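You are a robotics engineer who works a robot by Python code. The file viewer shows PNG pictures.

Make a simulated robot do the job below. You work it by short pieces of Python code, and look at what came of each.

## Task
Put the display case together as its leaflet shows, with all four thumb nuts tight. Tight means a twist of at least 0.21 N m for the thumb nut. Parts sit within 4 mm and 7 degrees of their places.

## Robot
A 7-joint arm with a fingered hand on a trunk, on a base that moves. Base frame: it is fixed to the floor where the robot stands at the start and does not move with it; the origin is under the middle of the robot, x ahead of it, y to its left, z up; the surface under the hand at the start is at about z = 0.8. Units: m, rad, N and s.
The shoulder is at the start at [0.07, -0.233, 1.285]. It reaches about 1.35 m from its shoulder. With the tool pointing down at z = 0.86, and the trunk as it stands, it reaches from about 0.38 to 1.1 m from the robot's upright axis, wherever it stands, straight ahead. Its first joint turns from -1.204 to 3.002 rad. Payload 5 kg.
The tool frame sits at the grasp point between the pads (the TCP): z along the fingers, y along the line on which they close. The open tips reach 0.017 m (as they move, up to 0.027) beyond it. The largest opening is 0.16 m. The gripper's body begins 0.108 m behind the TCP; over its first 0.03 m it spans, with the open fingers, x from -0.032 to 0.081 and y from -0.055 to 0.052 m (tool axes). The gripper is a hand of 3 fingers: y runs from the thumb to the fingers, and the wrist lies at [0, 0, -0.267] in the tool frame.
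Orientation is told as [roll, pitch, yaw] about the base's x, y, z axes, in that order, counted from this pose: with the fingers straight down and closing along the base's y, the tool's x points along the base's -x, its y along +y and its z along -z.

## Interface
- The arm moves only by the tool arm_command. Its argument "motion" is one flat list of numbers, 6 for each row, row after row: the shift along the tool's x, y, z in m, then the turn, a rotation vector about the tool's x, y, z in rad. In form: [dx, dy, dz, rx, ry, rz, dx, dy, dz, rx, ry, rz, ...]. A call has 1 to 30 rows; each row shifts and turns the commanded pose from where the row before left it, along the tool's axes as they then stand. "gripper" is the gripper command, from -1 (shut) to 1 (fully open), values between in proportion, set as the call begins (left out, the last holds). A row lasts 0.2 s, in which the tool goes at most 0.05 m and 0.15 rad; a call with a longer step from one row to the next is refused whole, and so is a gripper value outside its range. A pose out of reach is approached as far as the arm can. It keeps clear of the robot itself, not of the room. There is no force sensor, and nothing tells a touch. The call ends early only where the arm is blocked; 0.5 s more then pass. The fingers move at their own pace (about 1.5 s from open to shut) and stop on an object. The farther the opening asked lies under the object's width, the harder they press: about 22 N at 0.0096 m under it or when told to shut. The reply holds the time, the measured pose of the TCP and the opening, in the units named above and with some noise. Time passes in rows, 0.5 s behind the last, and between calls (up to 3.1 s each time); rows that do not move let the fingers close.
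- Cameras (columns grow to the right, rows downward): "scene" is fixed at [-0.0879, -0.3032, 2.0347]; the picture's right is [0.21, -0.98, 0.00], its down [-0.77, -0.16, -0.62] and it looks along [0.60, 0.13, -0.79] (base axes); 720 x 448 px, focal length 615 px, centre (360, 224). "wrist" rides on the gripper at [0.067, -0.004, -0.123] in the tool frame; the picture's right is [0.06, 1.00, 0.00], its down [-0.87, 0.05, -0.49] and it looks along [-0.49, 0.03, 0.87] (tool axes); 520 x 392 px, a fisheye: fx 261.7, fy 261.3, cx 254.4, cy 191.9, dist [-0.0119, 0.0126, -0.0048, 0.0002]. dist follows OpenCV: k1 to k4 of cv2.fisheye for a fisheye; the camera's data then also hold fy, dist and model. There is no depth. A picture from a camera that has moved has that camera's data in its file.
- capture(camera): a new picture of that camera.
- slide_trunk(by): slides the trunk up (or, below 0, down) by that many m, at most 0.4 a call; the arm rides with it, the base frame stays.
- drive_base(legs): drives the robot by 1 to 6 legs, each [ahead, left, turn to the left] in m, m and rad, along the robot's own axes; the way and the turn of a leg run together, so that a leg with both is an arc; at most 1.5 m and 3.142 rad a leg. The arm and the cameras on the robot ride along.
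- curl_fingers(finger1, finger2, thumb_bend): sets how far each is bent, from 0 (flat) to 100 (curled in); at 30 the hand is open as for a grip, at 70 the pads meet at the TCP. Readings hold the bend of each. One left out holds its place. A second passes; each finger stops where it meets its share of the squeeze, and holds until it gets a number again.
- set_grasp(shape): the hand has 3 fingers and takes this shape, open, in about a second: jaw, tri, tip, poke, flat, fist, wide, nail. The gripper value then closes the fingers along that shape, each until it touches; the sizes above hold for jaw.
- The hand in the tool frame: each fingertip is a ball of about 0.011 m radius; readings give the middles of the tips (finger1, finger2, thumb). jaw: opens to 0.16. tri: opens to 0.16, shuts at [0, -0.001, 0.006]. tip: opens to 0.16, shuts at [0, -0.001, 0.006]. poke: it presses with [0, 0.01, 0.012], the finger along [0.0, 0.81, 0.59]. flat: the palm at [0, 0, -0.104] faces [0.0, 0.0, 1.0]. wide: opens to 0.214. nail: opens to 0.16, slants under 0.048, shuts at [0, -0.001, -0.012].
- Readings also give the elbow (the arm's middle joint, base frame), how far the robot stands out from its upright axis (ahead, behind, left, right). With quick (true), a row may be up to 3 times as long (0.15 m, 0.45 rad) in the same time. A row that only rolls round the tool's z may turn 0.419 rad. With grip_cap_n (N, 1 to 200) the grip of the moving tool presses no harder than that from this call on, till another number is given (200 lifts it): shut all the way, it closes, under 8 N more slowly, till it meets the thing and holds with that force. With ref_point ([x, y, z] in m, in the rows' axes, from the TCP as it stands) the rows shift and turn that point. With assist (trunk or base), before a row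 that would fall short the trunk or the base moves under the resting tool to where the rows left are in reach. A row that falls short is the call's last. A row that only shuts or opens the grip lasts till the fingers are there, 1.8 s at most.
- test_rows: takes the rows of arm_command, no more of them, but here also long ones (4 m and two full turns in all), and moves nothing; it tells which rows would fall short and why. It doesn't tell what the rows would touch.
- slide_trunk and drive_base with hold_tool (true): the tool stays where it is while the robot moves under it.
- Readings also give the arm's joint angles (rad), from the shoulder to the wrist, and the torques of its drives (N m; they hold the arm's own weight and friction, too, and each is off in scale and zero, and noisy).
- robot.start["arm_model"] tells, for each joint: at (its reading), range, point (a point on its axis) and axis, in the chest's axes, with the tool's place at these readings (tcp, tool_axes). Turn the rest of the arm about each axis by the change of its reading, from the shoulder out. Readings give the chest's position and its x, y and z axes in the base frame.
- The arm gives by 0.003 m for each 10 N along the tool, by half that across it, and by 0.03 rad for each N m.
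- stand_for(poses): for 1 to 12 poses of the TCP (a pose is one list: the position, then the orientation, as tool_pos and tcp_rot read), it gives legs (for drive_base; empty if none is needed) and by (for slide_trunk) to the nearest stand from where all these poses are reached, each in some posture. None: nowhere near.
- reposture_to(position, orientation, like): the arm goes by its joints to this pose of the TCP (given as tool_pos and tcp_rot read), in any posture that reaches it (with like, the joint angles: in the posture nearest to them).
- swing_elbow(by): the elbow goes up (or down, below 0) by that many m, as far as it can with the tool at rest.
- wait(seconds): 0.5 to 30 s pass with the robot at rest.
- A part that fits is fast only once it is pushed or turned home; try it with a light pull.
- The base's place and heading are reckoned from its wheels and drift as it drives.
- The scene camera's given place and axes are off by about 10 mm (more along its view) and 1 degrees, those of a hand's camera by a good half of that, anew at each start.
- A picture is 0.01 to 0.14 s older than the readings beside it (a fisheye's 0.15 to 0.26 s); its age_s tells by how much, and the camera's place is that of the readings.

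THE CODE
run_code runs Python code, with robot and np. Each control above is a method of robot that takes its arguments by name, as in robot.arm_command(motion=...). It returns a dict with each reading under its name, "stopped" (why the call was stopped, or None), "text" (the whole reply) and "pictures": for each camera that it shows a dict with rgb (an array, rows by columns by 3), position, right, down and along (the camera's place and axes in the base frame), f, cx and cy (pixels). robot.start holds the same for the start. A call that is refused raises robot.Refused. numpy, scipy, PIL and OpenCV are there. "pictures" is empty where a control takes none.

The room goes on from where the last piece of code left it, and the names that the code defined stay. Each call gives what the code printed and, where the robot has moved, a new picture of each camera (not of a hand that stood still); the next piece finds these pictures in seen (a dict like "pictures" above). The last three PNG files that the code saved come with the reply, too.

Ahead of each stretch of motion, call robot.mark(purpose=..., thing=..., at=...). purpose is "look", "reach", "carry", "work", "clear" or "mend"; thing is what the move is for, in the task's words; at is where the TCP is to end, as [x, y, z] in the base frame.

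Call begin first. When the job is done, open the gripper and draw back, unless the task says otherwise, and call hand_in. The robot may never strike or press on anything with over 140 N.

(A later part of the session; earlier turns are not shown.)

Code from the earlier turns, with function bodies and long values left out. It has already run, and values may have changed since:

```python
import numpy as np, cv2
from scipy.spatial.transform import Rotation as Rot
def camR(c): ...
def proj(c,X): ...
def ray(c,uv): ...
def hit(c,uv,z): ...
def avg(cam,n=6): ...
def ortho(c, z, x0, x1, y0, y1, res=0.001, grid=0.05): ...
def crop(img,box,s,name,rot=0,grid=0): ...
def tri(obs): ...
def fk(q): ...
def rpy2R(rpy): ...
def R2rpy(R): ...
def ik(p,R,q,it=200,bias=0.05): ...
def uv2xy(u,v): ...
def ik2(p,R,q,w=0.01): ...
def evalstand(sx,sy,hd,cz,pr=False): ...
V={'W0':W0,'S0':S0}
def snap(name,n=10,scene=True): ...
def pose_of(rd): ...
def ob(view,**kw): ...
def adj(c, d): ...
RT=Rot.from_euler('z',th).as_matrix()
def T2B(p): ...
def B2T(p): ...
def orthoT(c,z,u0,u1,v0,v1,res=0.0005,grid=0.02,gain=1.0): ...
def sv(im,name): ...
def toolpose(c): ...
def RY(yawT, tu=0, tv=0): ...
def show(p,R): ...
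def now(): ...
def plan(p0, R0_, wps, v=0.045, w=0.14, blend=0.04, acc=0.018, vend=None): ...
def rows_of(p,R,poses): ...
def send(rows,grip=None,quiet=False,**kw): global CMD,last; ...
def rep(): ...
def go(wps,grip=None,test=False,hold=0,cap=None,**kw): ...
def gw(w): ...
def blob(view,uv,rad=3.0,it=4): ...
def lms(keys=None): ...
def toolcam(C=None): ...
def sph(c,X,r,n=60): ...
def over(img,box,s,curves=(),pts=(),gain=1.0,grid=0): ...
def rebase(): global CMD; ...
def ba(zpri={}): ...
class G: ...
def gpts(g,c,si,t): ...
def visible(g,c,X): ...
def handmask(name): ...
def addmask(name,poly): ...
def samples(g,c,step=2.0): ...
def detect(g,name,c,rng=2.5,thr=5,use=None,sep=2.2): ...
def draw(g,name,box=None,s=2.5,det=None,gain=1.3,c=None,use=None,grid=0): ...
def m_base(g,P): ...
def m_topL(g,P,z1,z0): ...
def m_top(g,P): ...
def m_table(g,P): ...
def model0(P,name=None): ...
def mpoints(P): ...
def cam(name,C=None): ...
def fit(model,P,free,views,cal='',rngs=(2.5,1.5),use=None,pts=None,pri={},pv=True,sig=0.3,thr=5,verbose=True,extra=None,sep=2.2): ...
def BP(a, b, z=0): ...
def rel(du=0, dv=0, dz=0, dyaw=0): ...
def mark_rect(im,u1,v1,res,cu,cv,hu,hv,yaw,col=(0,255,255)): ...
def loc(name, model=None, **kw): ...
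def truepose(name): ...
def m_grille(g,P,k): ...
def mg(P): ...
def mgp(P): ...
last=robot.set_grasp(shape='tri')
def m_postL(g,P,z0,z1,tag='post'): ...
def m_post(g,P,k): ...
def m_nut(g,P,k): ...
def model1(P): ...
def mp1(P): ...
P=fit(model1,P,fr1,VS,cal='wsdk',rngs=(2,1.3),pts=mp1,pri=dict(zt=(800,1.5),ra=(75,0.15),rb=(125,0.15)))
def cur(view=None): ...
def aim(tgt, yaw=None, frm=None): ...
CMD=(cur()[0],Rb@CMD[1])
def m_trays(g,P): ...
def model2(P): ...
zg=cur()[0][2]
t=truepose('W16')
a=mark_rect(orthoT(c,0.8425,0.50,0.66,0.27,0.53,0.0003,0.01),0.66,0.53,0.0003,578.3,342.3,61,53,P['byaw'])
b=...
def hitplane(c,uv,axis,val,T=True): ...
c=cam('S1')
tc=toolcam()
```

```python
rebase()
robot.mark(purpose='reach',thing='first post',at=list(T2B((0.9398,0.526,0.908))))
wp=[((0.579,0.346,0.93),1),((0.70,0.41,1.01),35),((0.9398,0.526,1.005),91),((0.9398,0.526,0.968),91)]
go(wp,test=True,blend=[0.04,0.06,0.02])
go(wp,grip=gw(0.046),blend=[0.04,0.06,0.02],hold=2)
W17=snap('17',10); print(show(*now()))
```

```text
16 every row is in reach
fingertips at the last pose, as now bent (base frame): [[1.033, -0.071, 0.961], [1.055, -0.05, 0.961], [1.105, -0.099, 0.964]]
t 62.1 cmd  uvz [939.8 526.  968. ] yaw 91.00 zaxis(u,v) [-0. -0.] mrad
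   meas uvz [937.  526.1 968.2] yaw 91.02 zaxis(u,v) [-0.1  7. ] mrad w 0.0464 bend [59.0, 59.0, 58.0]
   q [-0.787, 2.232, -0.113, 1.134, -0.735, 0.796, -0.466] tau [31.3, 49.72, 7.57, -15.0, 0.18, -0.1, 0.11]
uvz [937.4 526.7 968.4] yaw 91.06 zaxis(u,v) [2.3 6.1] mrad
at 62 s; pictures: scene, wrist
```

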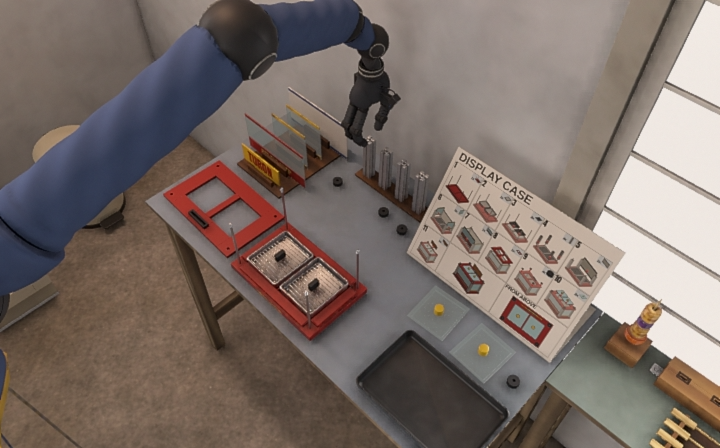

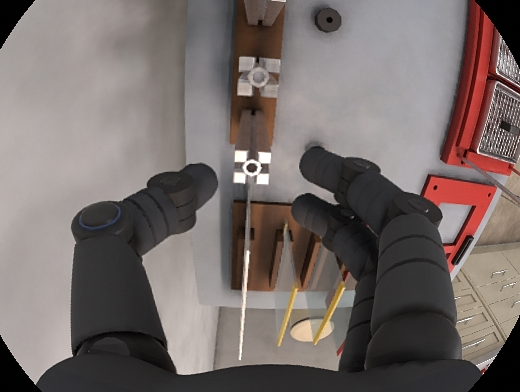

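```python
P['ps2']=4
def m_postL(g,P,z0,z1,tag='post'):
    H,s,s2=P['pH'],P['ps'],P['ps2']
    for a in(-1,1):
        for b in(-1,1):
            g.line((a*H,b*H,z0),(a*H,b*H,z1),tag+'V'); g.line((a*H,b*s,z0+1),(a*H,b*s,z1-7),tag+'S'); g.line((a*s,b*H,z0+1),(a*s,b*H,z1-7),tag+'S')
            for z,t,k in((z1,'T',s2),(z0,'B',s)): g.line((a*H,b*H,z),(a*H,b*k,z),tag+t); g.line((a*H,b*H,z),(a*k,b*H,z),tag+t)
            g.line((a*H,b*s2,z1),(a*6,b*s2,z1),tag+'T'); g.line((a*s2,b*H,z1),(a*s2,b*6,z1),tag+'T')
            g.solid(a*s,a*H,b*s,b*H,z0,z1-5); g.solid(a*s2,a*H,b*s2,b*H,z0,z1)
    g.solid(-5,5,-5,5,z0,z1-0.3); g.circ(0,0,z1,P['pbr'],'o'+tag+'bore',10)
POSTS='1234'
def model3(P):
    g=G(); m_base(g,P); m_trays(g,P); m_top(g,P); m_table(g,P)
    for i in '1234': m_nut(g,P,'n'+i)
    for i in POSTS: m_post(g,P,'p'+i)
    return g.done()
loc('W17',model3); print(show(*truepose('W17')))
Q=fit(model3,P,['p1u','p1v','p1yaw','p2u','p2v','p2yaw','pH','ps','ps2','pbr','pz1'],['W17'],rngs=(1.5,1.2),pv=False)
sv(draw(model3(Q),'W17',(215,0,305,200),6,det=fit.D['W17'],gain=1.0),'a.png'); sv(over(W17['rgb'],(225,45,295,195),8,gain=1.0),'b.png')
```

```text
W17 n 811 med 0.11 in 0.90 [-0.7 -0.   0.6  0.2  2.4 -0.1]
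uvz [937.7 527.  967.8] yaw 91.13 zaxis(u,v) [0.3 5.8] mrad
p1u 939.75(0.05), p1v 526.37(0.25), p1yaw 1.36(0.25), p2u 940.80(0.05), p2v 466.20(0.06), p2yaw 1.22(0.26), pH 11.97(0.05), ps 2.24(0.07), ps2 3.89(0.05), pbr 3.80(0.06), pz1 937.09(0.56)
   W17 n 807 med 0.11 in 0.94
at 62 s; pictures: a.png, b.png
```

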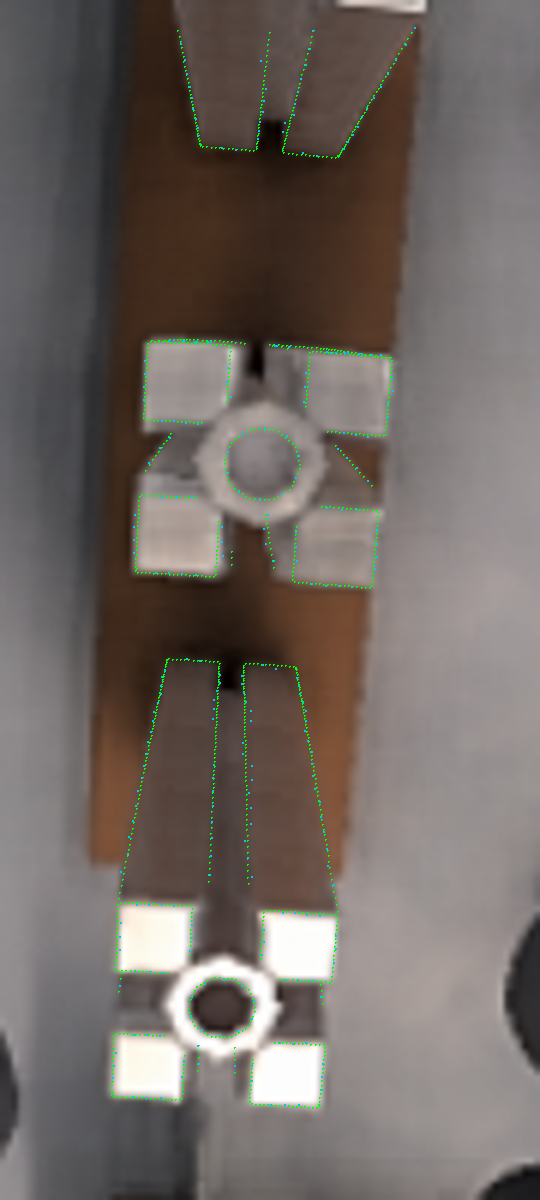

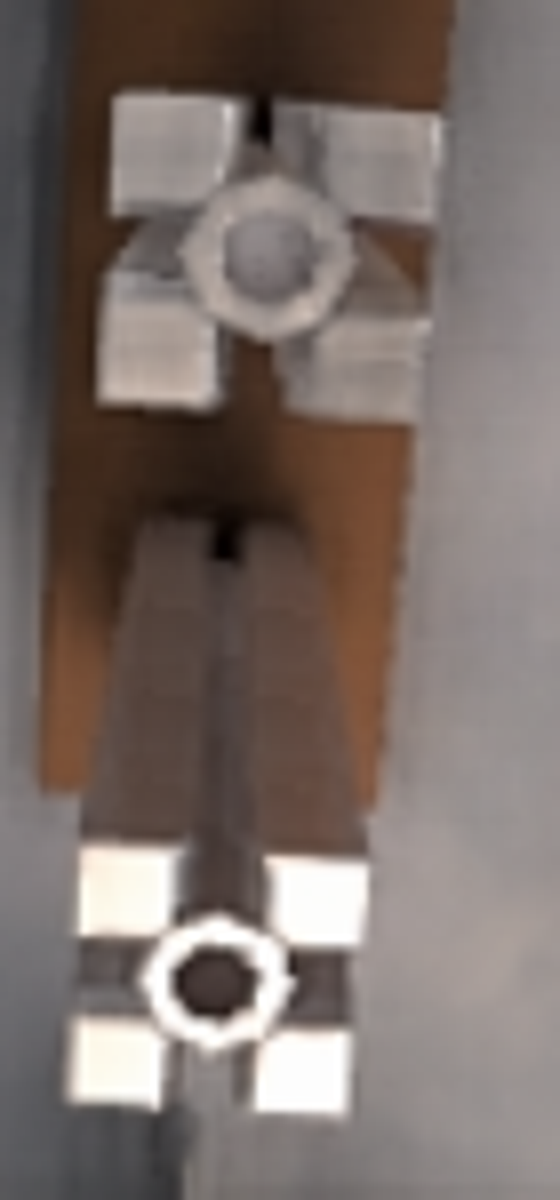

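```python
P.update({k:Q[k] for k in('pH','ps','ps2','pbr')}); P['pH']=12
def sync(frm=None):
    # take the commanded pose to be where the tool truly is
    global CMD
    CMD=frm or cur()
sync(truepose('W17'))
go([((0.9398,0.5262,0.95),91.2),((0.9398,0.5262,0.908),91.2)],v=0.02,blend=0.005,hold=1)
print(show(*now()))
W18=snap('18',6); loc('W18',model3); print(show(*truepose('W18')))
```

```text
t 63.5 cmd  uvz [939.8 526.2 908. ] yaw 91.20 zaxis(u,v) [-0. -0.] mrad
   meas uvz [939.1 524.9 909.5] yaw 90.97 zaxis(u,v) [ 2.1 -5. ] mrad w 0.0464 bend [59.0, 59.0, 58.0]
   q [-0.892, 2.21, -0.066, 1.114, -0.682, 0.757, -0.436] tau [32.6, 44.62, 7.46, -13.72, 0.09, -0.07, 0.06]
uvz [938.7 523.6 908.2] yaw 90.95 zaxis(u,v) [ 1.  -6.7] mrad

   W18 n 968 med 0.14 in 0.83 [-1.1  0.1  0.9 -1.1  1.3 -0.5]
uvz [939.6 524.3 907.6] yaw 91.01 zaxis(u,v) [ 0.1 -5.7] mrad
at 63 s; pictures: scene, wrist
```

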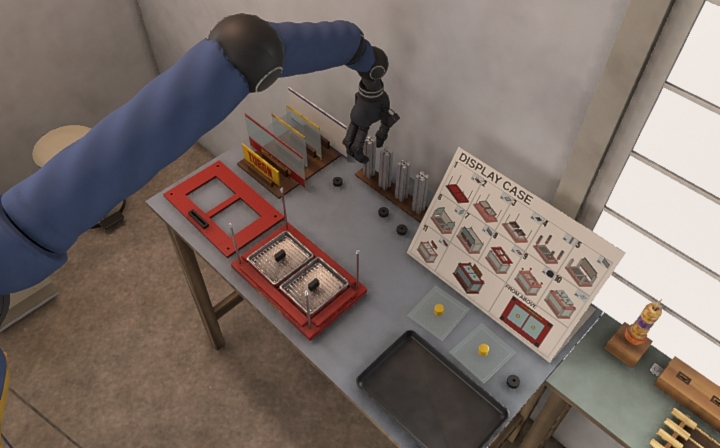

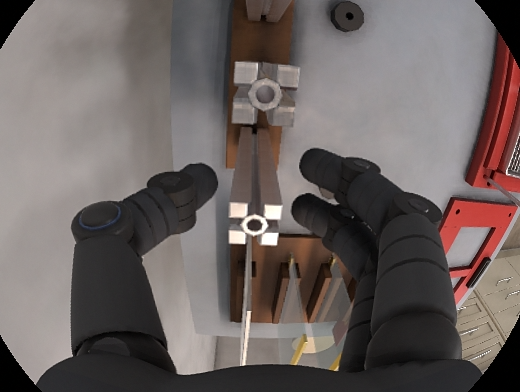

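```python
go([rel(0.2,1.9,0,0.15)],v=0.005,quiet=True) if False else send(rows_of(*CMD,[(T2B(rel(0.2,1.9,0)[0]),rel(dyaw=0.15)[1])]),quiet=True)
send([np.zeros(6)],grip=-1,grip_cap_n=18); print(last['fingertips'])
W19=snap('19',8)
addmask('W19',[(222,120),(290,120),(290,250),(222,250)])
loc('W19',model3); print(show(*truepose('W19')))
sv(draw(model3(P),'W19',(190,100,330,260),7,gain=1.3),'a.png')
```

```text
t 65.6 cmd  uvz [940.  528.1 908. ] yaw 91.35 zaxis(u,v) [-0. -0.] mrad
   meas uvz [940.8 527.9 908.1] yaw 91.02 zaxis(u,v) [-2.9 -4.1] mrad w 0.0196 bend [65.0, 64.0, 66.0]
   q [-0.897, 2.211, -0.063, 1.11, -0.681, 0.759, -0.435] tau [32.6, 44.85, 7.94, -14.23, 0.13, -0.09, 0.08]
[[0.0148, 0.0221, 0.0064], [-0.0153, 0.0217, 0.0052], [0.0004, -0.0184, 0.0036]]

   W19 n 786 med 0.10 in 0.95 [-0.5  0.5 -0.1 -1.2  1.2 -1.5]
uvz [940.3 527.3 907.5] yaw 91.10 zaxis(u,v) [ 0.6 -6.1] mrad
at 66 s; pictures: scene, wrist, a.png
```

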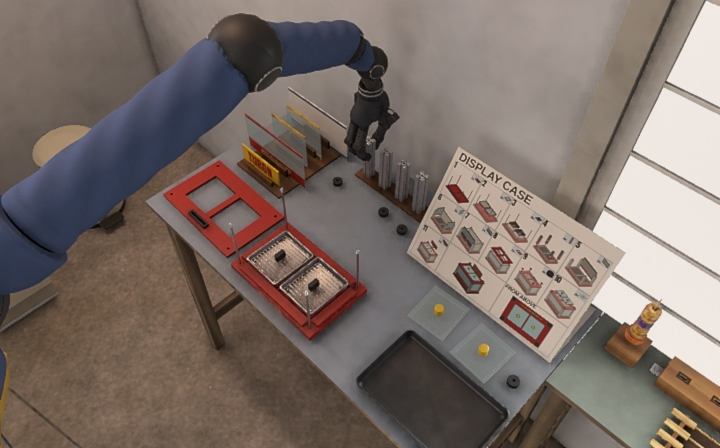

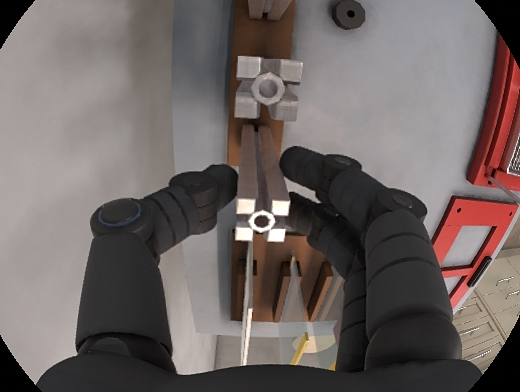

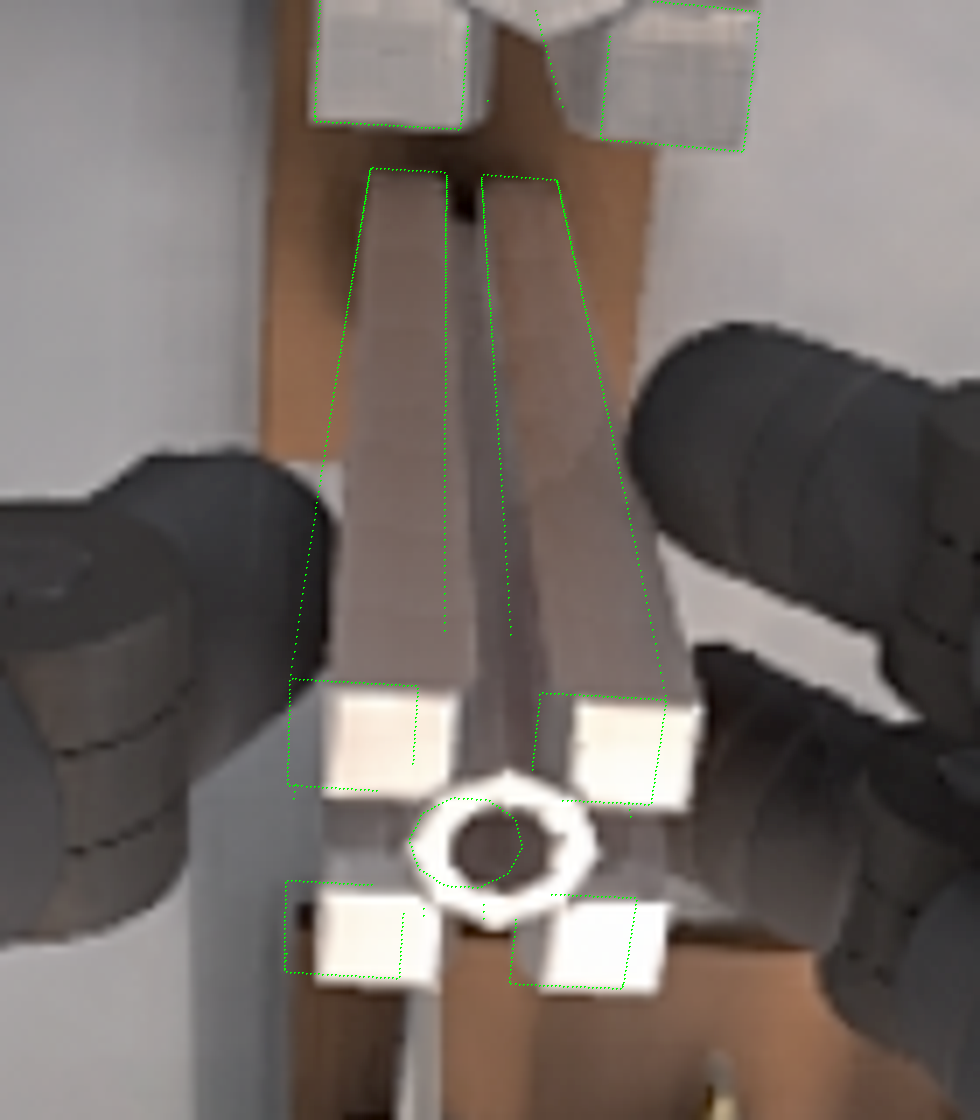

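```python
def m_held(Q):
    g=G(); g.fr(Q['hu'],Q['hv'],Q['hz'],Q['hyaw'],Q['htu'],Q['htv']); m_postL(g,Q,0,130); return g.done()
def frame_of(Q,k='h'):
    g=G().fr(Q[k+'u'],Q[k+'v'],Q[k+'z'],Q[k+'yaw'],Q[k+'tu'],Q[k+'tv']); return g.p,g.R
def params_of(p,R,k='h'):
    M=RT.T@R; zz=M[:,2]; rv=np.cross([0,0,1],zz); rv=rv/ (np.linalg.norm(rv)+1e-15)*np.arccos(np.clip(zz[2],-1,1))
    Y=Rot.from_rotvec(rv).as_matrix().T@M; q=B2T(p)*1e3
    return {k+'u':q[0],k+'v':q[1],k+'z':q[2],k+'yaw':np.degrees(np.arctan2(Y[1,0],Y[0,0])),k+'tu':rv[0]*1e3,k+'tv':rv[1]*1e3}
HK=['hu','hv','hz','hyaw','htu','htv']
def fitheld(name,Q,model=m_held,rngs=(3,1.5,1.2),free=HK,**kw):
    m0=V[name].get('mask'); V[name].pop('mask',None); handmask(name)
    Q=fit(model,Q,free,[name],rngs=rngs,pv=False,**kw)
    if m0 is not None: V[name]['mask']=m0
    p,R=frame_of(Q); tp,tR=truepose(name); return Q,(tR.T@(p-tp),tR.T@R)
Q=dict(P,hu=939.8,hv=526.3,hz=807.3,hyaw=1.2,htu=0,htv=-18)
Q,IH=fitheld('W19',Q); print((IH[0]*1e3).round(2))
sv(draw(m_held(Q),'W19',(190,100,330,260),7,det=fit.D['W19']),'a.png')
def tool_for(IH,u,v,z,yaw,tu=0,tv=0):
    g=G().fr(u,v,z,yaw,tu,tv); R=g.R@IH[1].T; return B2T(g.p-R@IH[0]),R
def ROD(n): s,t=dict(FL=(-1,1),BL=(1,1),BR=(1,-1),FR=(-1,-1))[n]; return BP(s*P['ra'],t*P['rb'])[:2]*1e3
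tp,tR=tool_for(IH,*ROD('BL'),986,P['byaw']); print(ROD('BL'),show(T2B(tp),tR))
```

```text
hu 939.78(0.13), hv 526.63(0.18), hz 807.41(0.30), hyaw 1.32(0.21), htu -0.28(1.54), htv -19.65(1.09)
   W19 n 214 med 0.17 in 0.94 
[2.0000e-02 6.2000e-01 1.0014e+02]
[650.09440208 526.10270598] uvz [ 652.6  526.7 1086.1] yaw 90.69 zaxis(u,v) [-19.1  -5.7] mrad
at 66 s; pictures: a.png
```

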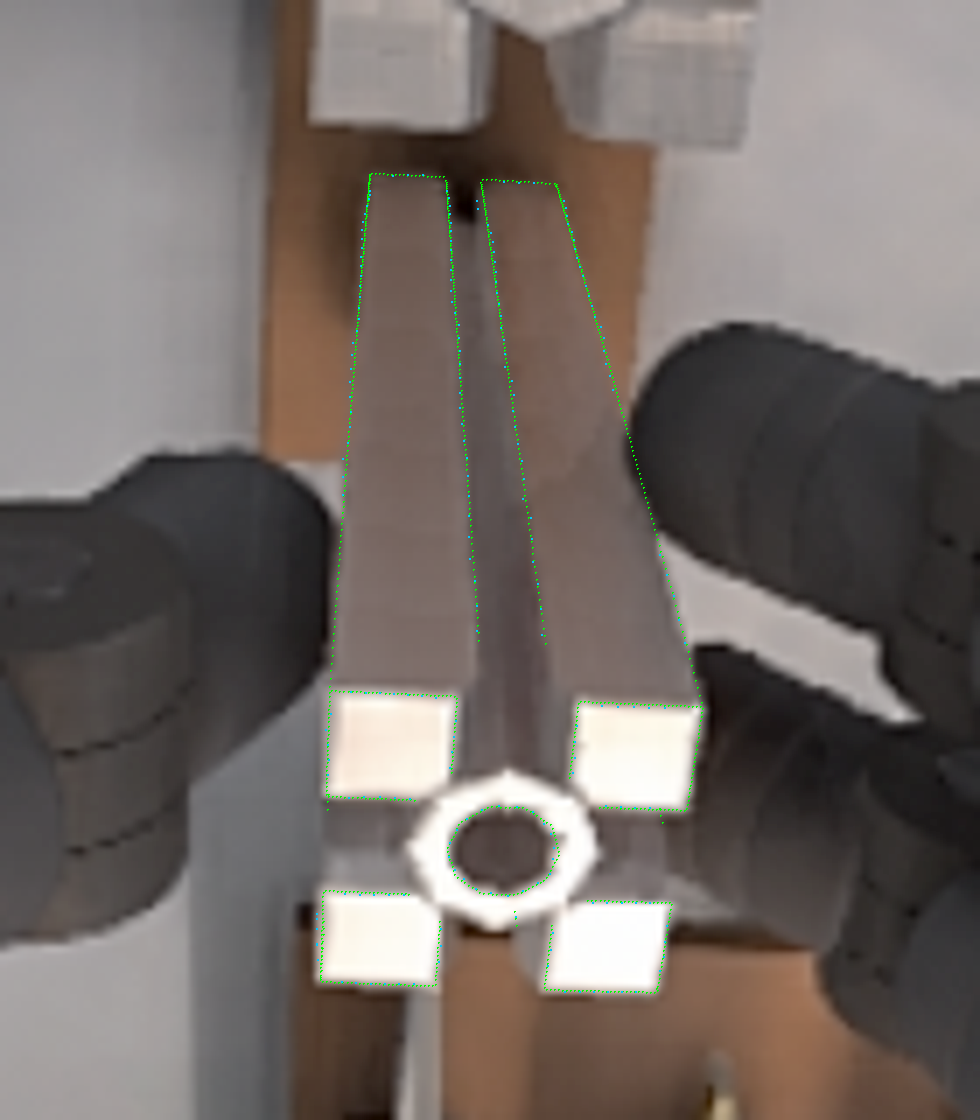

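```python
def tilt(R,du,dv):
    # change the tool z axis by du,dv mrad in table axes
    return Rot.from_rotvec(T2B([dv*1e-3,-du*1e-3,0])).as_matrix()@R
t=truepose('W19'); CMD=(t[0]+T2B([0,0.0006,0]),tilt(CMD[1],0,-3))
robot.mark(purpose='carry',thing='first post',at=list(T2B((tp[0],tp[1],0.921))))
w0=tool_for(IH,939.8,526.5,830,1.2); w1=tool_for(IH,939.8,526.5,1005,1.2); w2=tool_for(IH,*ROD('BL'),1000,P['byaw'])
wp=[w0,w1,w2,(tp,tR)]
go(wp,test=True)
go(wp,v=[0.02,0.045,0.045,0.02],blend=[0.005,0.04,0.012],hold=2)
W20=snap('20',10); print(show(*now()))
```

```text
13 every row is in reach
fingertips at the last pose, as now bent (base frame): [[0.808, 0.079, 1.08], [0.824, 0.104, 1.08], [0.851, 0.069, 1.081]]
t 69.1 cmd  uvz [ 652.6  526.7 1086.1] yaw 90.69 zaxis(u,v) [-19.1  -5.7] mrad
   meas uvz [ 651.1  527.2 1086.9] yaw 90.51 zaxis(u,v) [-19.   -3.2] mrad w 0.0198 bend [65.0, 65.0, 66.0]
   q [-0.017, 2.229, -0.309, 1.934, -1.031, 0.511, -0.243] tau [15.32, 60.69, 15.48, -10.65, -0.04, 0.09, 0.08]
uvz [ 650.5  526.6 1086.3] yaw 90.54 zaxis(u,v) [-18.9  -3.2] mrad
at 69 s; pictures: scene, wrist
```

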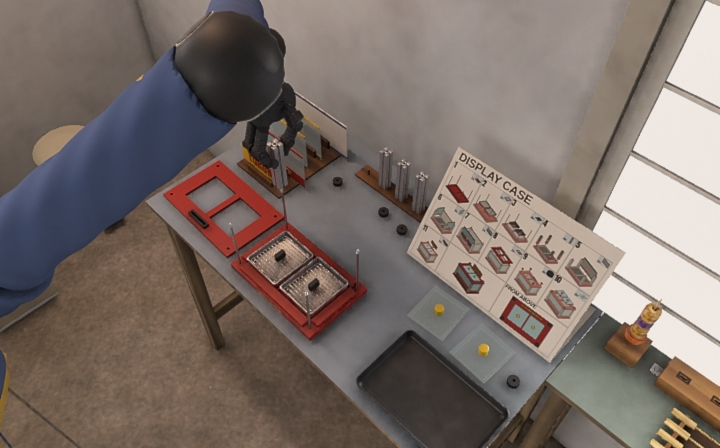

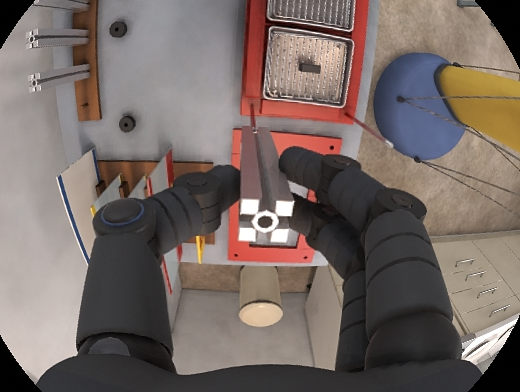

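```python
POSTS='234'; PLACED={}
def m_world(g,P):
    m_base(g,P); m_trays(g,P); m_top(g,P); m_table(g,P)
    for i in '1234': m_nut(g,P,'n'+i)
    for i in POSTS: m_post(g,P,'p'+i)
    for n,yaw in PLACED.items():
        g.fr(P['q'+n+'u'],P['q'+n+'v'],P['zb'],P['q'+n+'yaw']); m_postL(g,P,0,130,'qpost')
def hpost(g,Q): m_postL(g,Q,0,130,'hpost')
def measure(name,IH,held=hpost,rngs=(4,2,1.3),free=HK,extra_views=(),pri={},**kw):
    tp,tR=truepose(name); Q=dict(P); Q.update(params_of(tp+tR@IH[0],tR@IH[1]))
    def md(Q):
        g=G(); m_world(g,Q); g.fr(Q['hu'],Q['hv'],Q['hz'],Q['hyaw'],Q['htu'],Q['htv']); held(g,Q); return g.done()
    Q=fit(md,Q,list(free),[name]+list(extra_views),rngs=rngs,pri={k:(Q[k],s) for k,s in pri.items()},**kw)
    p,R=frame_of(Q); tp,tR=truepose(name); measure.g=md(Q)
    print('tool',show(tp,tR),'| in hand',(tR.T@(p-tp)*1e3).round(2))
    return Q,(tR.T@(p-tp),tR.T@R)
Q,IH=measure('W20',IH); print(ROD('BL'))
sv(draw(measure.g,'W20',(190,60,410,270),5.5,det=fit.D['W20']),'a.png')
sv(np.hstack([draw(measure.g,'S20',(255,125,305,240),9),over(V['S20']['rgb'],(255,125,305,240),9,gain=1.3),over(W20['rgb'],(230,100,280,215),9,gain=1.3)]),'b.png')
```

```text
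hu 649.56(0.19), hv 527.49(0.21), hz 986.02(0.33), hyaw -0.27(0.19), htu 8.73(1.61), htv -18.97(1.23)
   W20 n 1145 med 0.17 in 0.88 [-0.7  0.2  0.3  0.5 -0.4 -0. ]
tool uvz [ 651.3  526.9 1086.1] yaw 90.53 zaxis(u,v) [-18.5  -3.6] mrad | in hand [ -0.99  -0.14 100.08]
[650.09440208 526.10270598]
at 69 s; pictures: a.png, b.png
```

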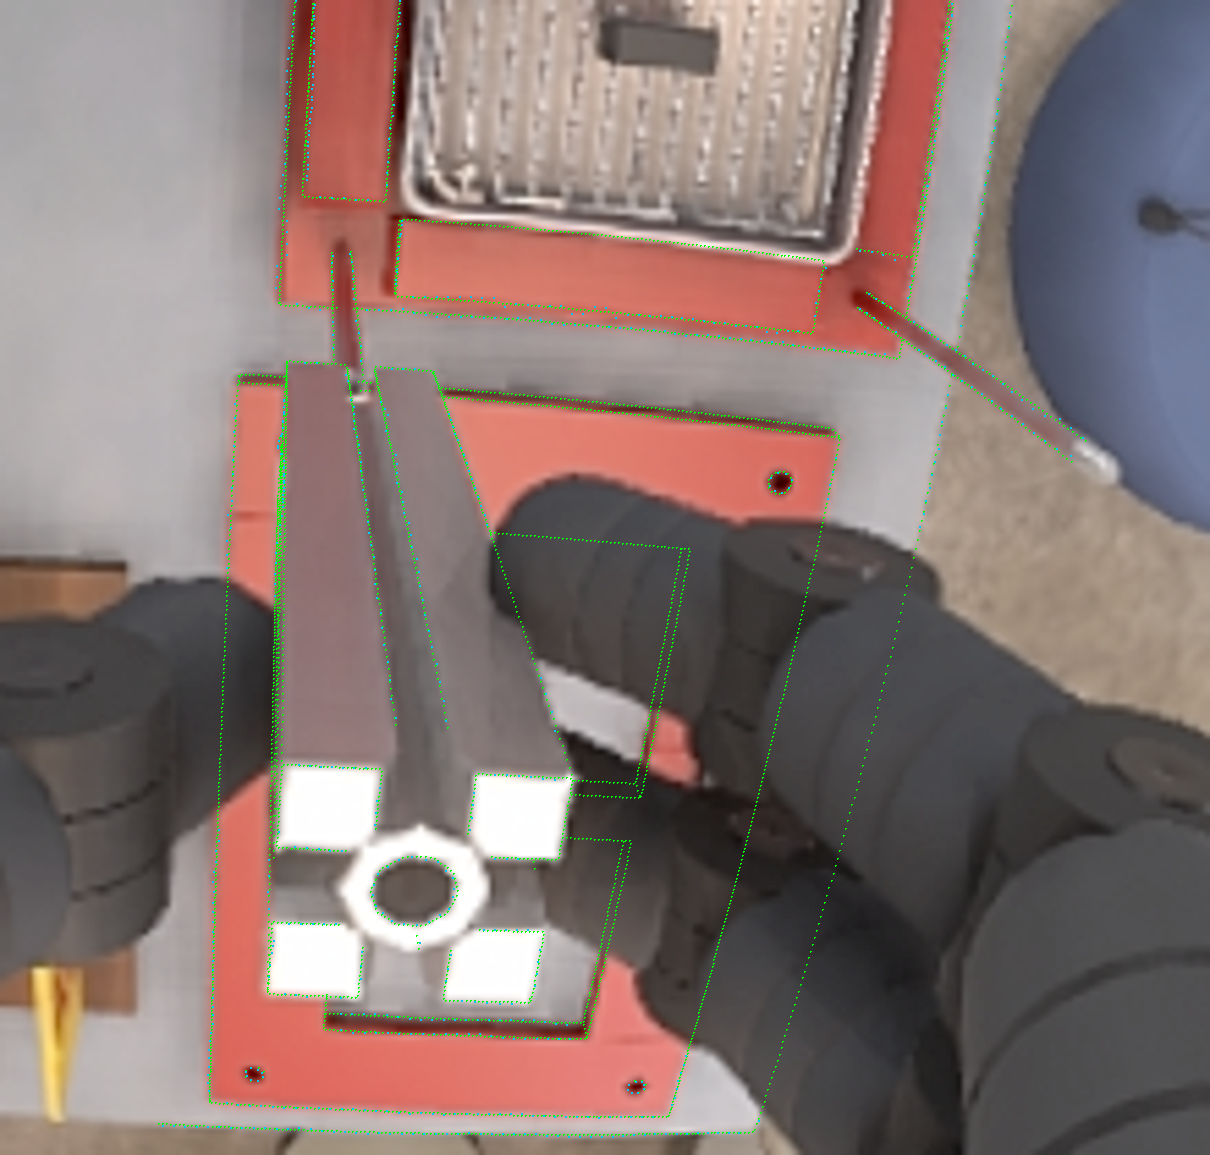

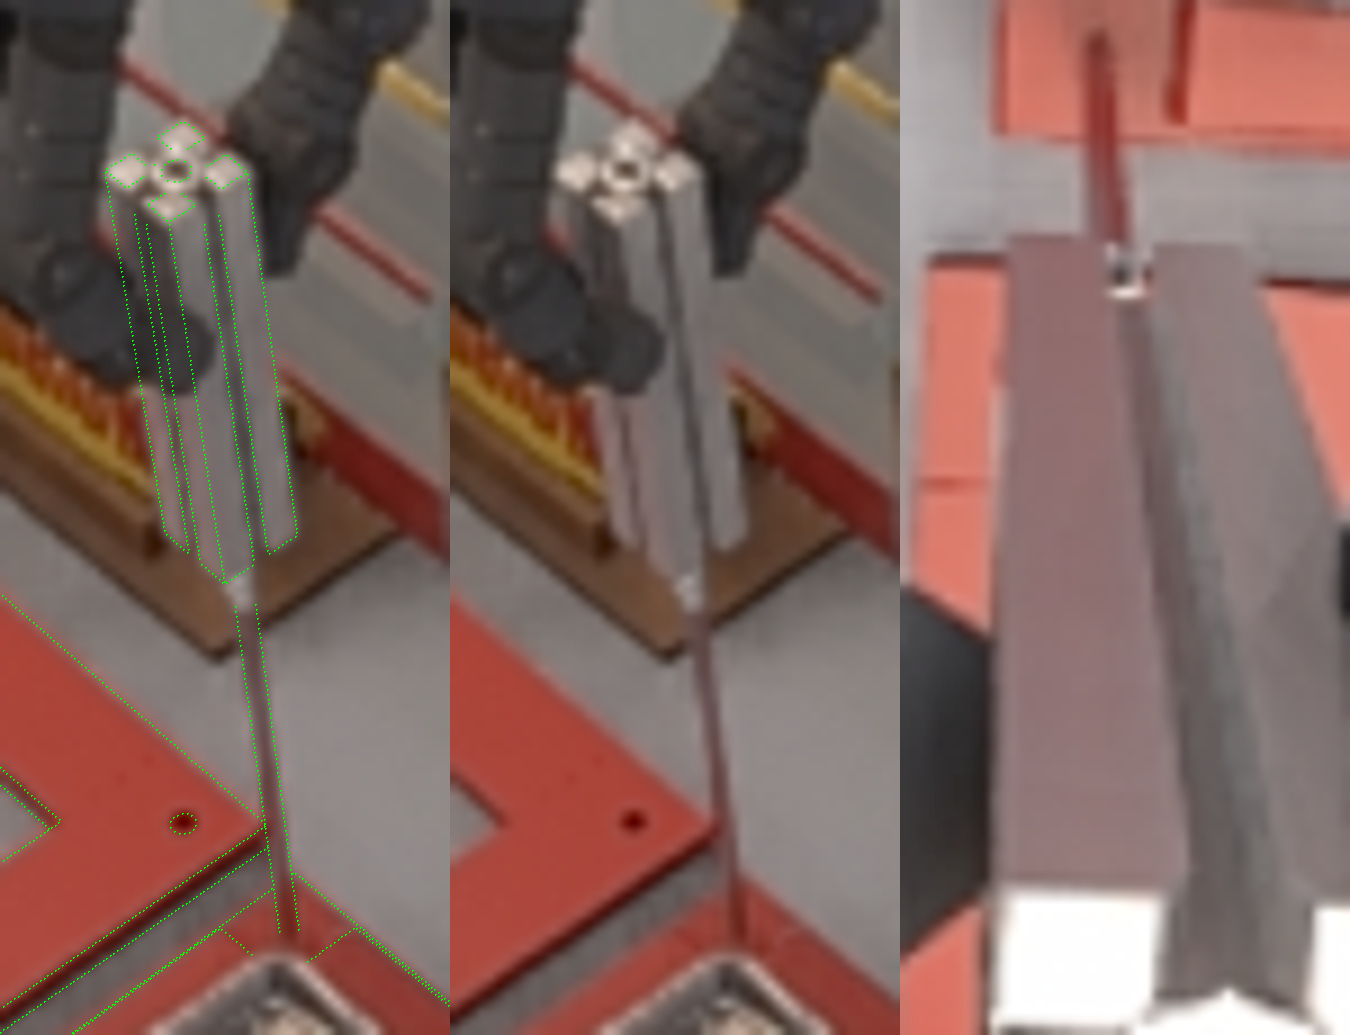

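```python
def corr(name,IH,u,v,z,yaw,tu=0,tv=0):
    # commanded pose that takes the held part from its pose in view 'name' to the target
    tp,tR=truepose(name); q,R=tool_for(IH,u,v,z,yaw,tu,tv)
    return B2T(CMD[0]+T2B(q)-tp),R@tR.T@CMD[1]
go([corr('W20',IH,*ROD('BL'),977,P['byaw'])],v=0.008,hold=2)
W21=snap('21',10); Q,IH=measure('W21',IH); print(ROD('BL'))
```

```text
t 70.2 cmd  uvz [ 655.1  526.3 1077. ] yaw 91.87 zaxis(u,v) [-37.8 -15.2] mrad
   meas uvz [ 654.9  527.2 1077.5] yaw 91.54 zaxis(u,v) [-31.6 -14.8] mrad w 0.0198 bend [65.0, 65.0, 66.0]
   q [-0.051, 2.225, -0.3, 1.916, -1.03, 0.518, -0.267] tau [16.25, 61.17, 14.52, -10.42, -0.13, 0.04, 0.11]
hu 651.13(0.20), hv 526.12(0.21), hz 977.05(0.32), hyaw 0.73(0.19), htu -1.01(1.58), htv -6.35(1.29)
   W21 n 1169 med 0.18 in 0.89 [-0.7  0.2  0.6  0.6  0.6 -0.3]
tool uvz [ 654.1  526.5 1077.1] yaw 91.57 zaxis(u,v) [-31.6 -14.3] mrad | in hand [ -1.    -0.22 100.07]
[650.09440208 526.10270598]
at 70 s; pictures: scene, wrist
```

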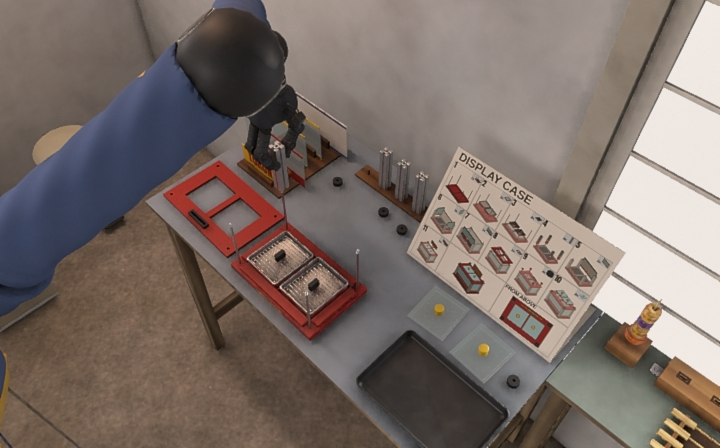

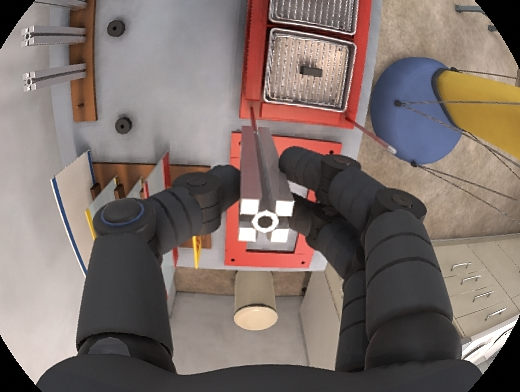

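```python
robot.mark(purpose='carry',thing='first post',at=list(T2B((0.654,0.5265,0.921))))
go([corr('W21',IH,*ROD('BL'),974.5,P['byaw']),corr('W21',IH,*ROD('BL'),960,P['byaw'])],v=0.005,blend=0.001,hold=2)
W22=snap('22',8); Q,IH2=measure('W22',IH)
```

```text
t 71.5 cmd  uvz [ 654.7  526.2 1060. ] yaw 92.04 zaxis(u,v) [-44.1 -14.3] mrad
   meas uvz [ 654.7  527.  1060. ] yaw 91.94 zaxis(u,v) [-43.5 -14.5] mrad w 0.0196 bend [65.0, 65.0, 66.0]
   q [-0.072, 2.21, -0.305, 1.916, -1.012, 0.503, -0.269] tau [17.43, 62.96, 14.51, -9.61, -0.18, -0.02, 0.1]
hu 650.54(0.18), hv 525.86(0.21), hz 958.48(0.32), hyaw 1.03(0.20), htu -4.99(1.60), htv 2.81(1.25)
   W22 n 1218 med 0.17 in 0.91 [ 0.7 -0.1 -0.2  0.7  1.7 -0.9]
tool uvz [ 654.5  526.5 1058.8] yaw 91.84 zaxis(u,v) [-42.1 -15.8] mrad | in hand [ -0.95  -0.34 100.38]
at 72 s; pictures: scene, wrist
```

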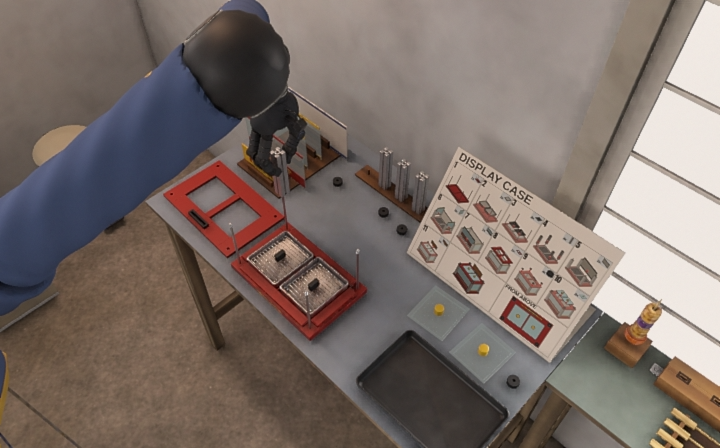

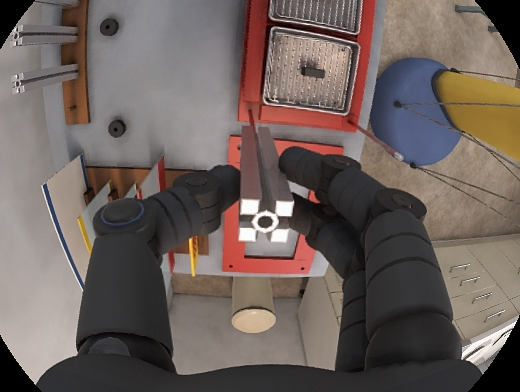

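```python
IH=IH2
go([corr('W22',IH,*ROD('BL'),828,P['byaw']),corr('W22',IH,*ROD('BL'),820.6,P['byaw'])],v=[0.022,0.006],blend=0.002,hold=1)
W23=snap('23',8); Q,IH2=measure('W23',IH)
sv(draw(measure.g,'W23',(170,40,410,270),5,det=fit.D['W23']),'a.png')
```

```text
t 73.7 cmd  uvz [653.9 525.9 922.1] yaw 91.90 zaxis(u,v) [-41.3  -9.2] mrad
   meas uvz [653.5 525.9 920.6] yaw 91.94 zaxis(u,v) [-39.7  -8.3] mrad w 0.0197 bend [65.0, 65.0, 66.0]
   q [-0.234, 2.066, -0.291, 1.916, -0.918, 0.311, -0.244] tau [18.93, 63.6, 14.77, -7.37, -0.2, 0.08, 0.03]
hu 649.82(0.13), hv 525.63(0.50), hz 821.22(0.33), hyaw 0.97(0.22), htu -5.63(3.62), htv 3.38(1.12)
   W23 n 1117 med 0.17 in 0.88 [-0.6 -0.1 -0.8  2.3  1.8  0.4]
tool uvz [653.6 526.4 921.3] yaw 91.83 zaxis(u,v) [-39.2 -11. ] mrad | in hand [ -0.3   -0.18 100.13]
at 74 s; pictures: scene, wrist, a.png
```

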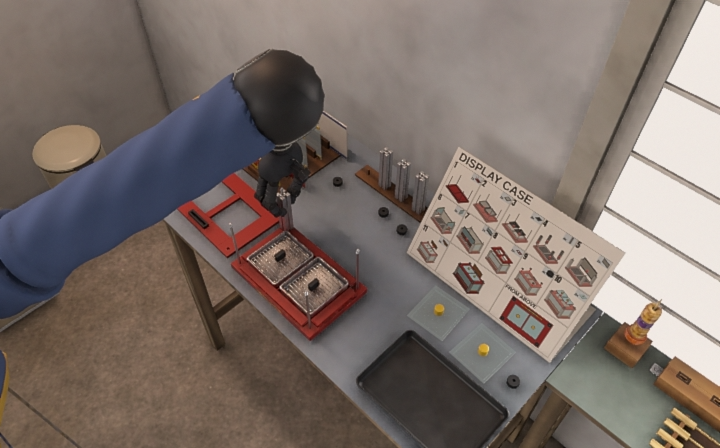

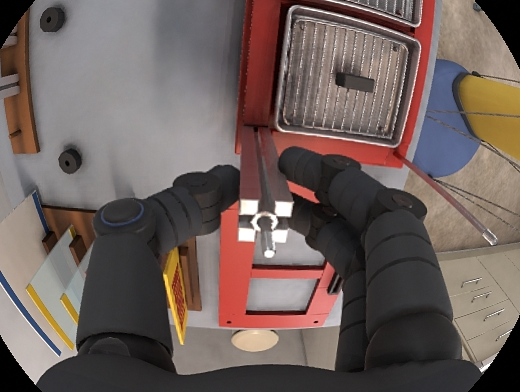

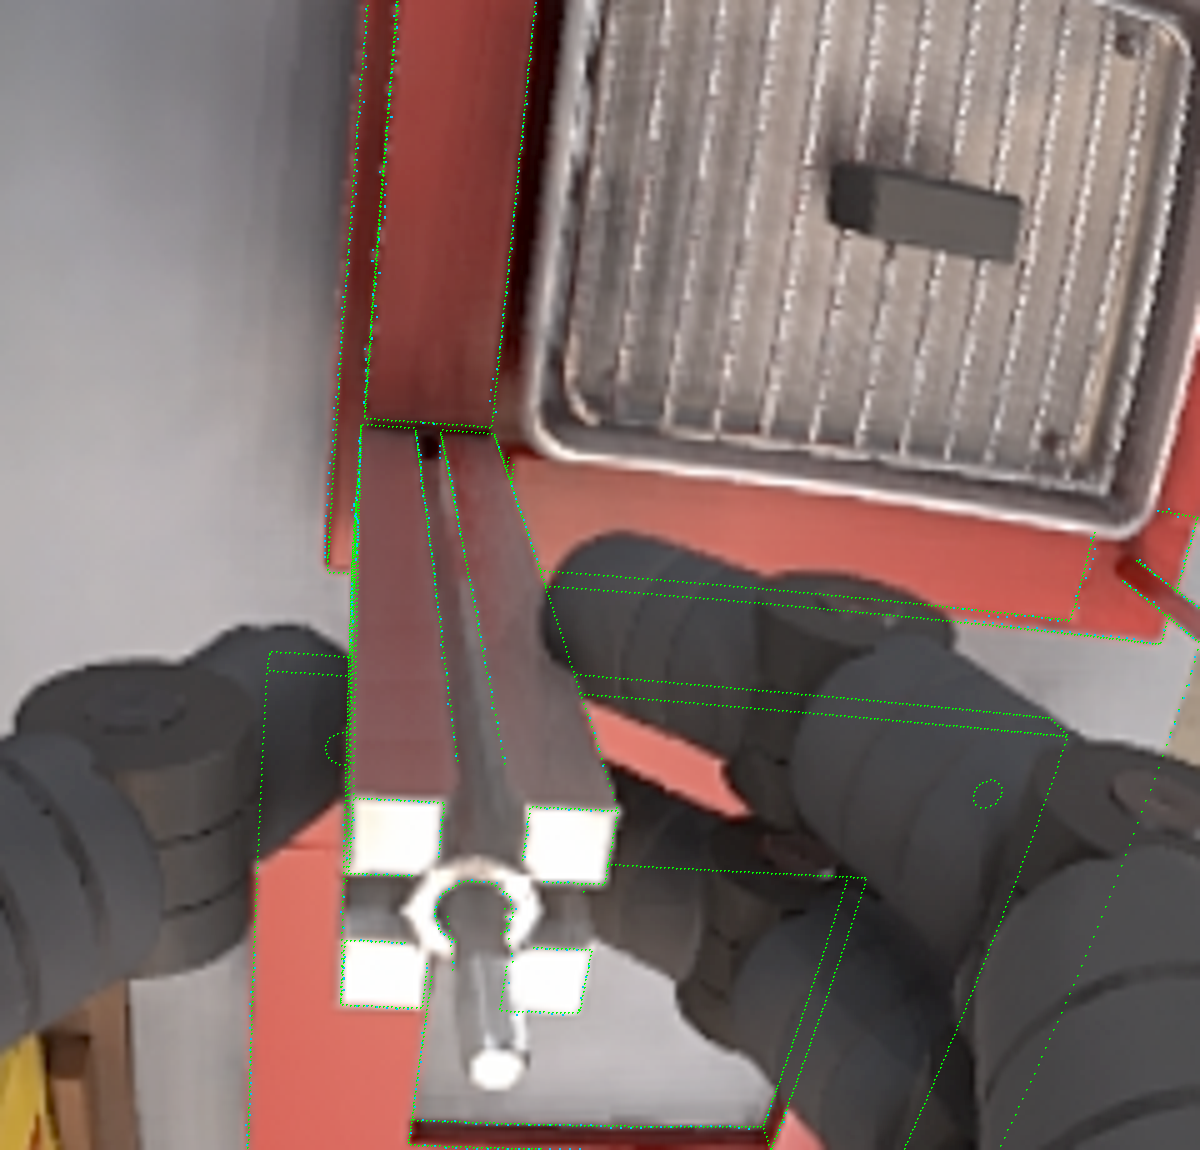

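```python
def placed(n,Q):
    PLACED[n]=1; P.update({'q'+n+'u':Q['hu'],'q'+n+'v':Q['hv'],'q'+n+'yaw':Q['hyaw']})
placed('BL',Q)
robot.mark(purpose='clear',thing='first post',at=list(T2B((0.653,0.526,1.0))))
send([np.zeros(6)],grip=gw(0.046),quiet=True)
def resync():
    # keep the reckoned orientation, take the measured position
    global CMD
    CMD=(cur()[0],CMD[1])
resync()
tg=np.array([P['p2u']+2.3,P['p2v'],908])*1e-3
robot.mark(purpose='reach',thing='second post',at=list(T2B(tg)))
here=B2T(CMD[0])
go([((here[0],here[1],1.03),91.5),((tg[0],tg[1],1.01),91.2),((tg[0],tg[1],0.955),91.2),(tg,91.2)],v=[0.045,0.045,0.045,0.02],blend=[0.035,0.04,0.002],hold=2)
W24=snap('24',8)
def world(Q):
    g=G(); m_world(g,Q); return g.done()
loc('W24',world); print(show(*truepose('W24')),tg)
```

```text
t 78.7 cmd  uvz [943.1 466.3 908. ] yaw 91.20 zaxis(u,v) [-0. -0.] mrad
   meas uvz [943.8 465.1 909.5] yaw 90.97 zaxis(u,v) [-3.  -0.1] mrad w 0.0461 bend [59.0, 59.0, 58.0]
   q [-0.831, 2.15, -0.12, 1.108, -0.703, 0.752, -0.515] tau [29.78, 50.96, 7.98, -13.81, -0.15, 0.05, 0.09]

   W24 n 1011 med 0.14 in 0.88 [-0.8  0.1  0.2 -0.1  0.9 -0.6]
uvz [942.6 464.8 907.2] yaw 90.92 zaxis(u,v) [-1.1 -0.5] mrad [0.94307552 0.46625085 0.908     ]
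at 79 s; pictures: scene, wrist
```

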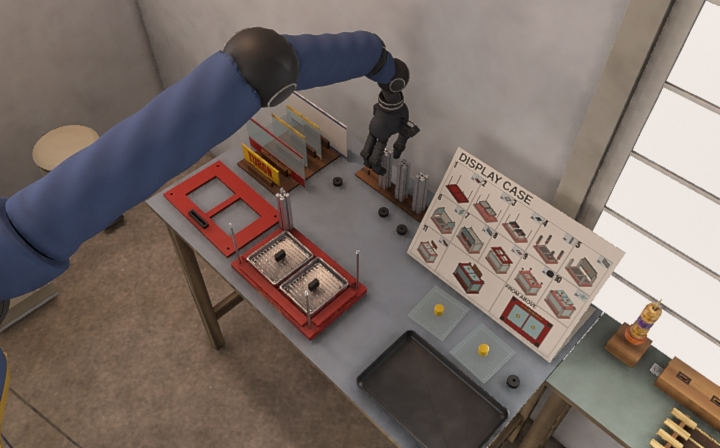

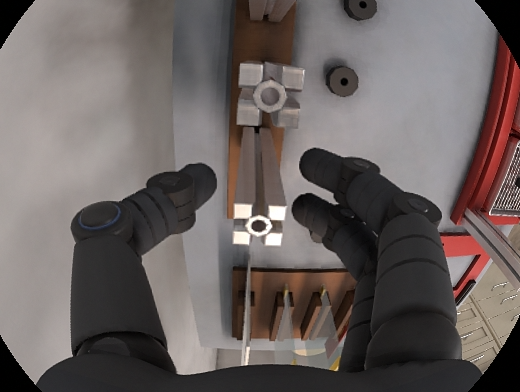

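```python
def nudge(du=0,dv=0,dz=0,dyaw=0,**kw):
    q,R=rel(du,dv,dz,dyaw); return send(rows_of(*CMD,[(T2B(q),R)]),quiet=True,**kw)
def pick_post(i,name,yaw_hand):
    global POSTS
    send([np.zeros(6)],grip=-1,grip_cap_n=18); assert 0.017<last['gripper_width']<0.025
    snap(name,8); POSTS=POSTS.replace(i,'')
    tp,tR=truepose('W'+name); g=G().fr(P['p'+i+'u'],P['p'+i+'v'],P['pz0'],P['p'+i+'yaw'])
    Q,IH=measure('W'+name,(tR.T@(g.p-tp),tR.T@g.R)); return Q,IH
def carry_post(view,Q,IH,n,dyaw=0,test=False):
    q=rel(0,0,45); a=corr(view,IH,Q['hu'],Q['hv'],1005,Q['hyaw']); b=corr(view,IH,*ROD(n),1000,P['byaw']+dyaw); c=corr(view,IH,*ROD(n),978,P['byaw']+dyaw)
    if test: go([q,a,b,c],test=True); return
    robot.mark(purpose='carry',thing='post',at=list(T2B((c[0][0],c[0][1],0.921))))
    go([q,a,b,c],v=[0.025,0.045,0.045,0.018],blend=[0.005,0.04,0.012],hold=2)
nudge(0.4,1.2,0,0.2)
Q,IH=pick_post('2','25',91)
carry_post('W25',Q,IH,'FL',test=True)
```

```text
t 80.9 cmd  uvz [943.5 467.5 908. ] yaw 91.40 zaxis(u,v) [-0. -0.] mrad
   meas uvz [943.5 465.5 908.6] yaw 91.43 zaxis(u,v) [-5.  -0.1] mrad w 0.0205 bend [65.0, 65.0, 65.0]
   q [-0.834, 2.154, -0.12, 1.107, -0.7, 0.757, -0.52] tau [29.24, 51.43, 7.99, -13.77, 0.12, -0.07, 0.1]
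hu 940.99(0.15), hv 466.57(0.19), hz 806.65(0.32), hyaw -1.19(0.20), htu -6.05(1.59), htv 2.46(1.21)
   W25 n 1018 med 0.13 in 0.92 [-0.1  0.3  0.4  1.4  2.5 -2.6]
tool uvz [942.6 466.4 908.1] yaw 91.44 zaxis(u,v) [-1.9 -0.4] mrad | in hand [ -0.23   1.41 101.41]
17 every row is in reach
fingertips at the last pose, as now bent (base frame): [[0.683, 0.158, 1.072], [0.698, 0.184, 1.073], [0.727, 0.149, 1.075]]
at 81 s; pictures: scene, wrist
```

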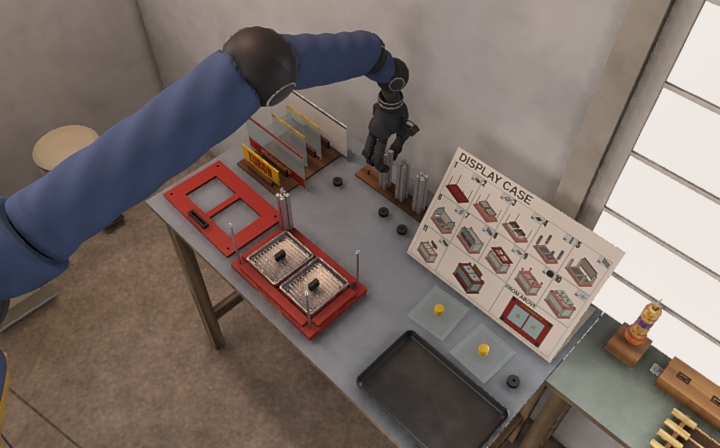

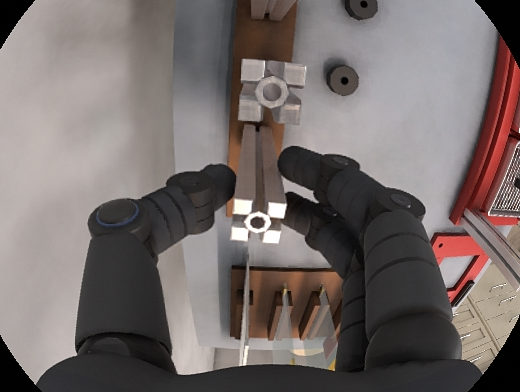

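```python
carry_post('W25',Q,IH,'FL')
W26=snap('26',10); Q,IH=measure('W26',IH); print(ROD('FL'))
sv(draw(measure.g,'W26',(100,20,410,270),4,det=fit.D['W26']),'a.png')
```

```text
t 85.3 cmd  uvz [ 502.4  524.1 1079.4] yaw 93.49 zaxis(u,v) [2.2 6.1] mrad
   meas uvz [ 502.2  524.4 1079.2] yaw 93.20 zaxis(u,v) [6.7 5.4] mrad w 0.0162 bend [69.0, 65.0, 67.0]
   q [0.173, 2.297, -0.398, 2.3, -0.948, 0.401, -0.04] tau [9.4, 51.67, 12.98, -9.41, 0.07, 0.14, 0.07]
hu 501.73(0.17), hv 525.12(0.33), hz 979.70(0.61), hyaw -0.99(0.29), htu -1.60(3.28), htv -12.64(1.40)
   W26 n 927 med 0.20 in 0.81 [-0.4  0.1 -0.4  1.7  0.1  1. ]
tool uvz [ 501.8  524.5 1079.7] yaw 93.20 zaxis(u,v) [8.5 4.8] mrad | in hand [ -0.15   0.89 100.01]
[500.16326236 523.75136639]
at 85 s; pictures: scene, wrist, a.png
```

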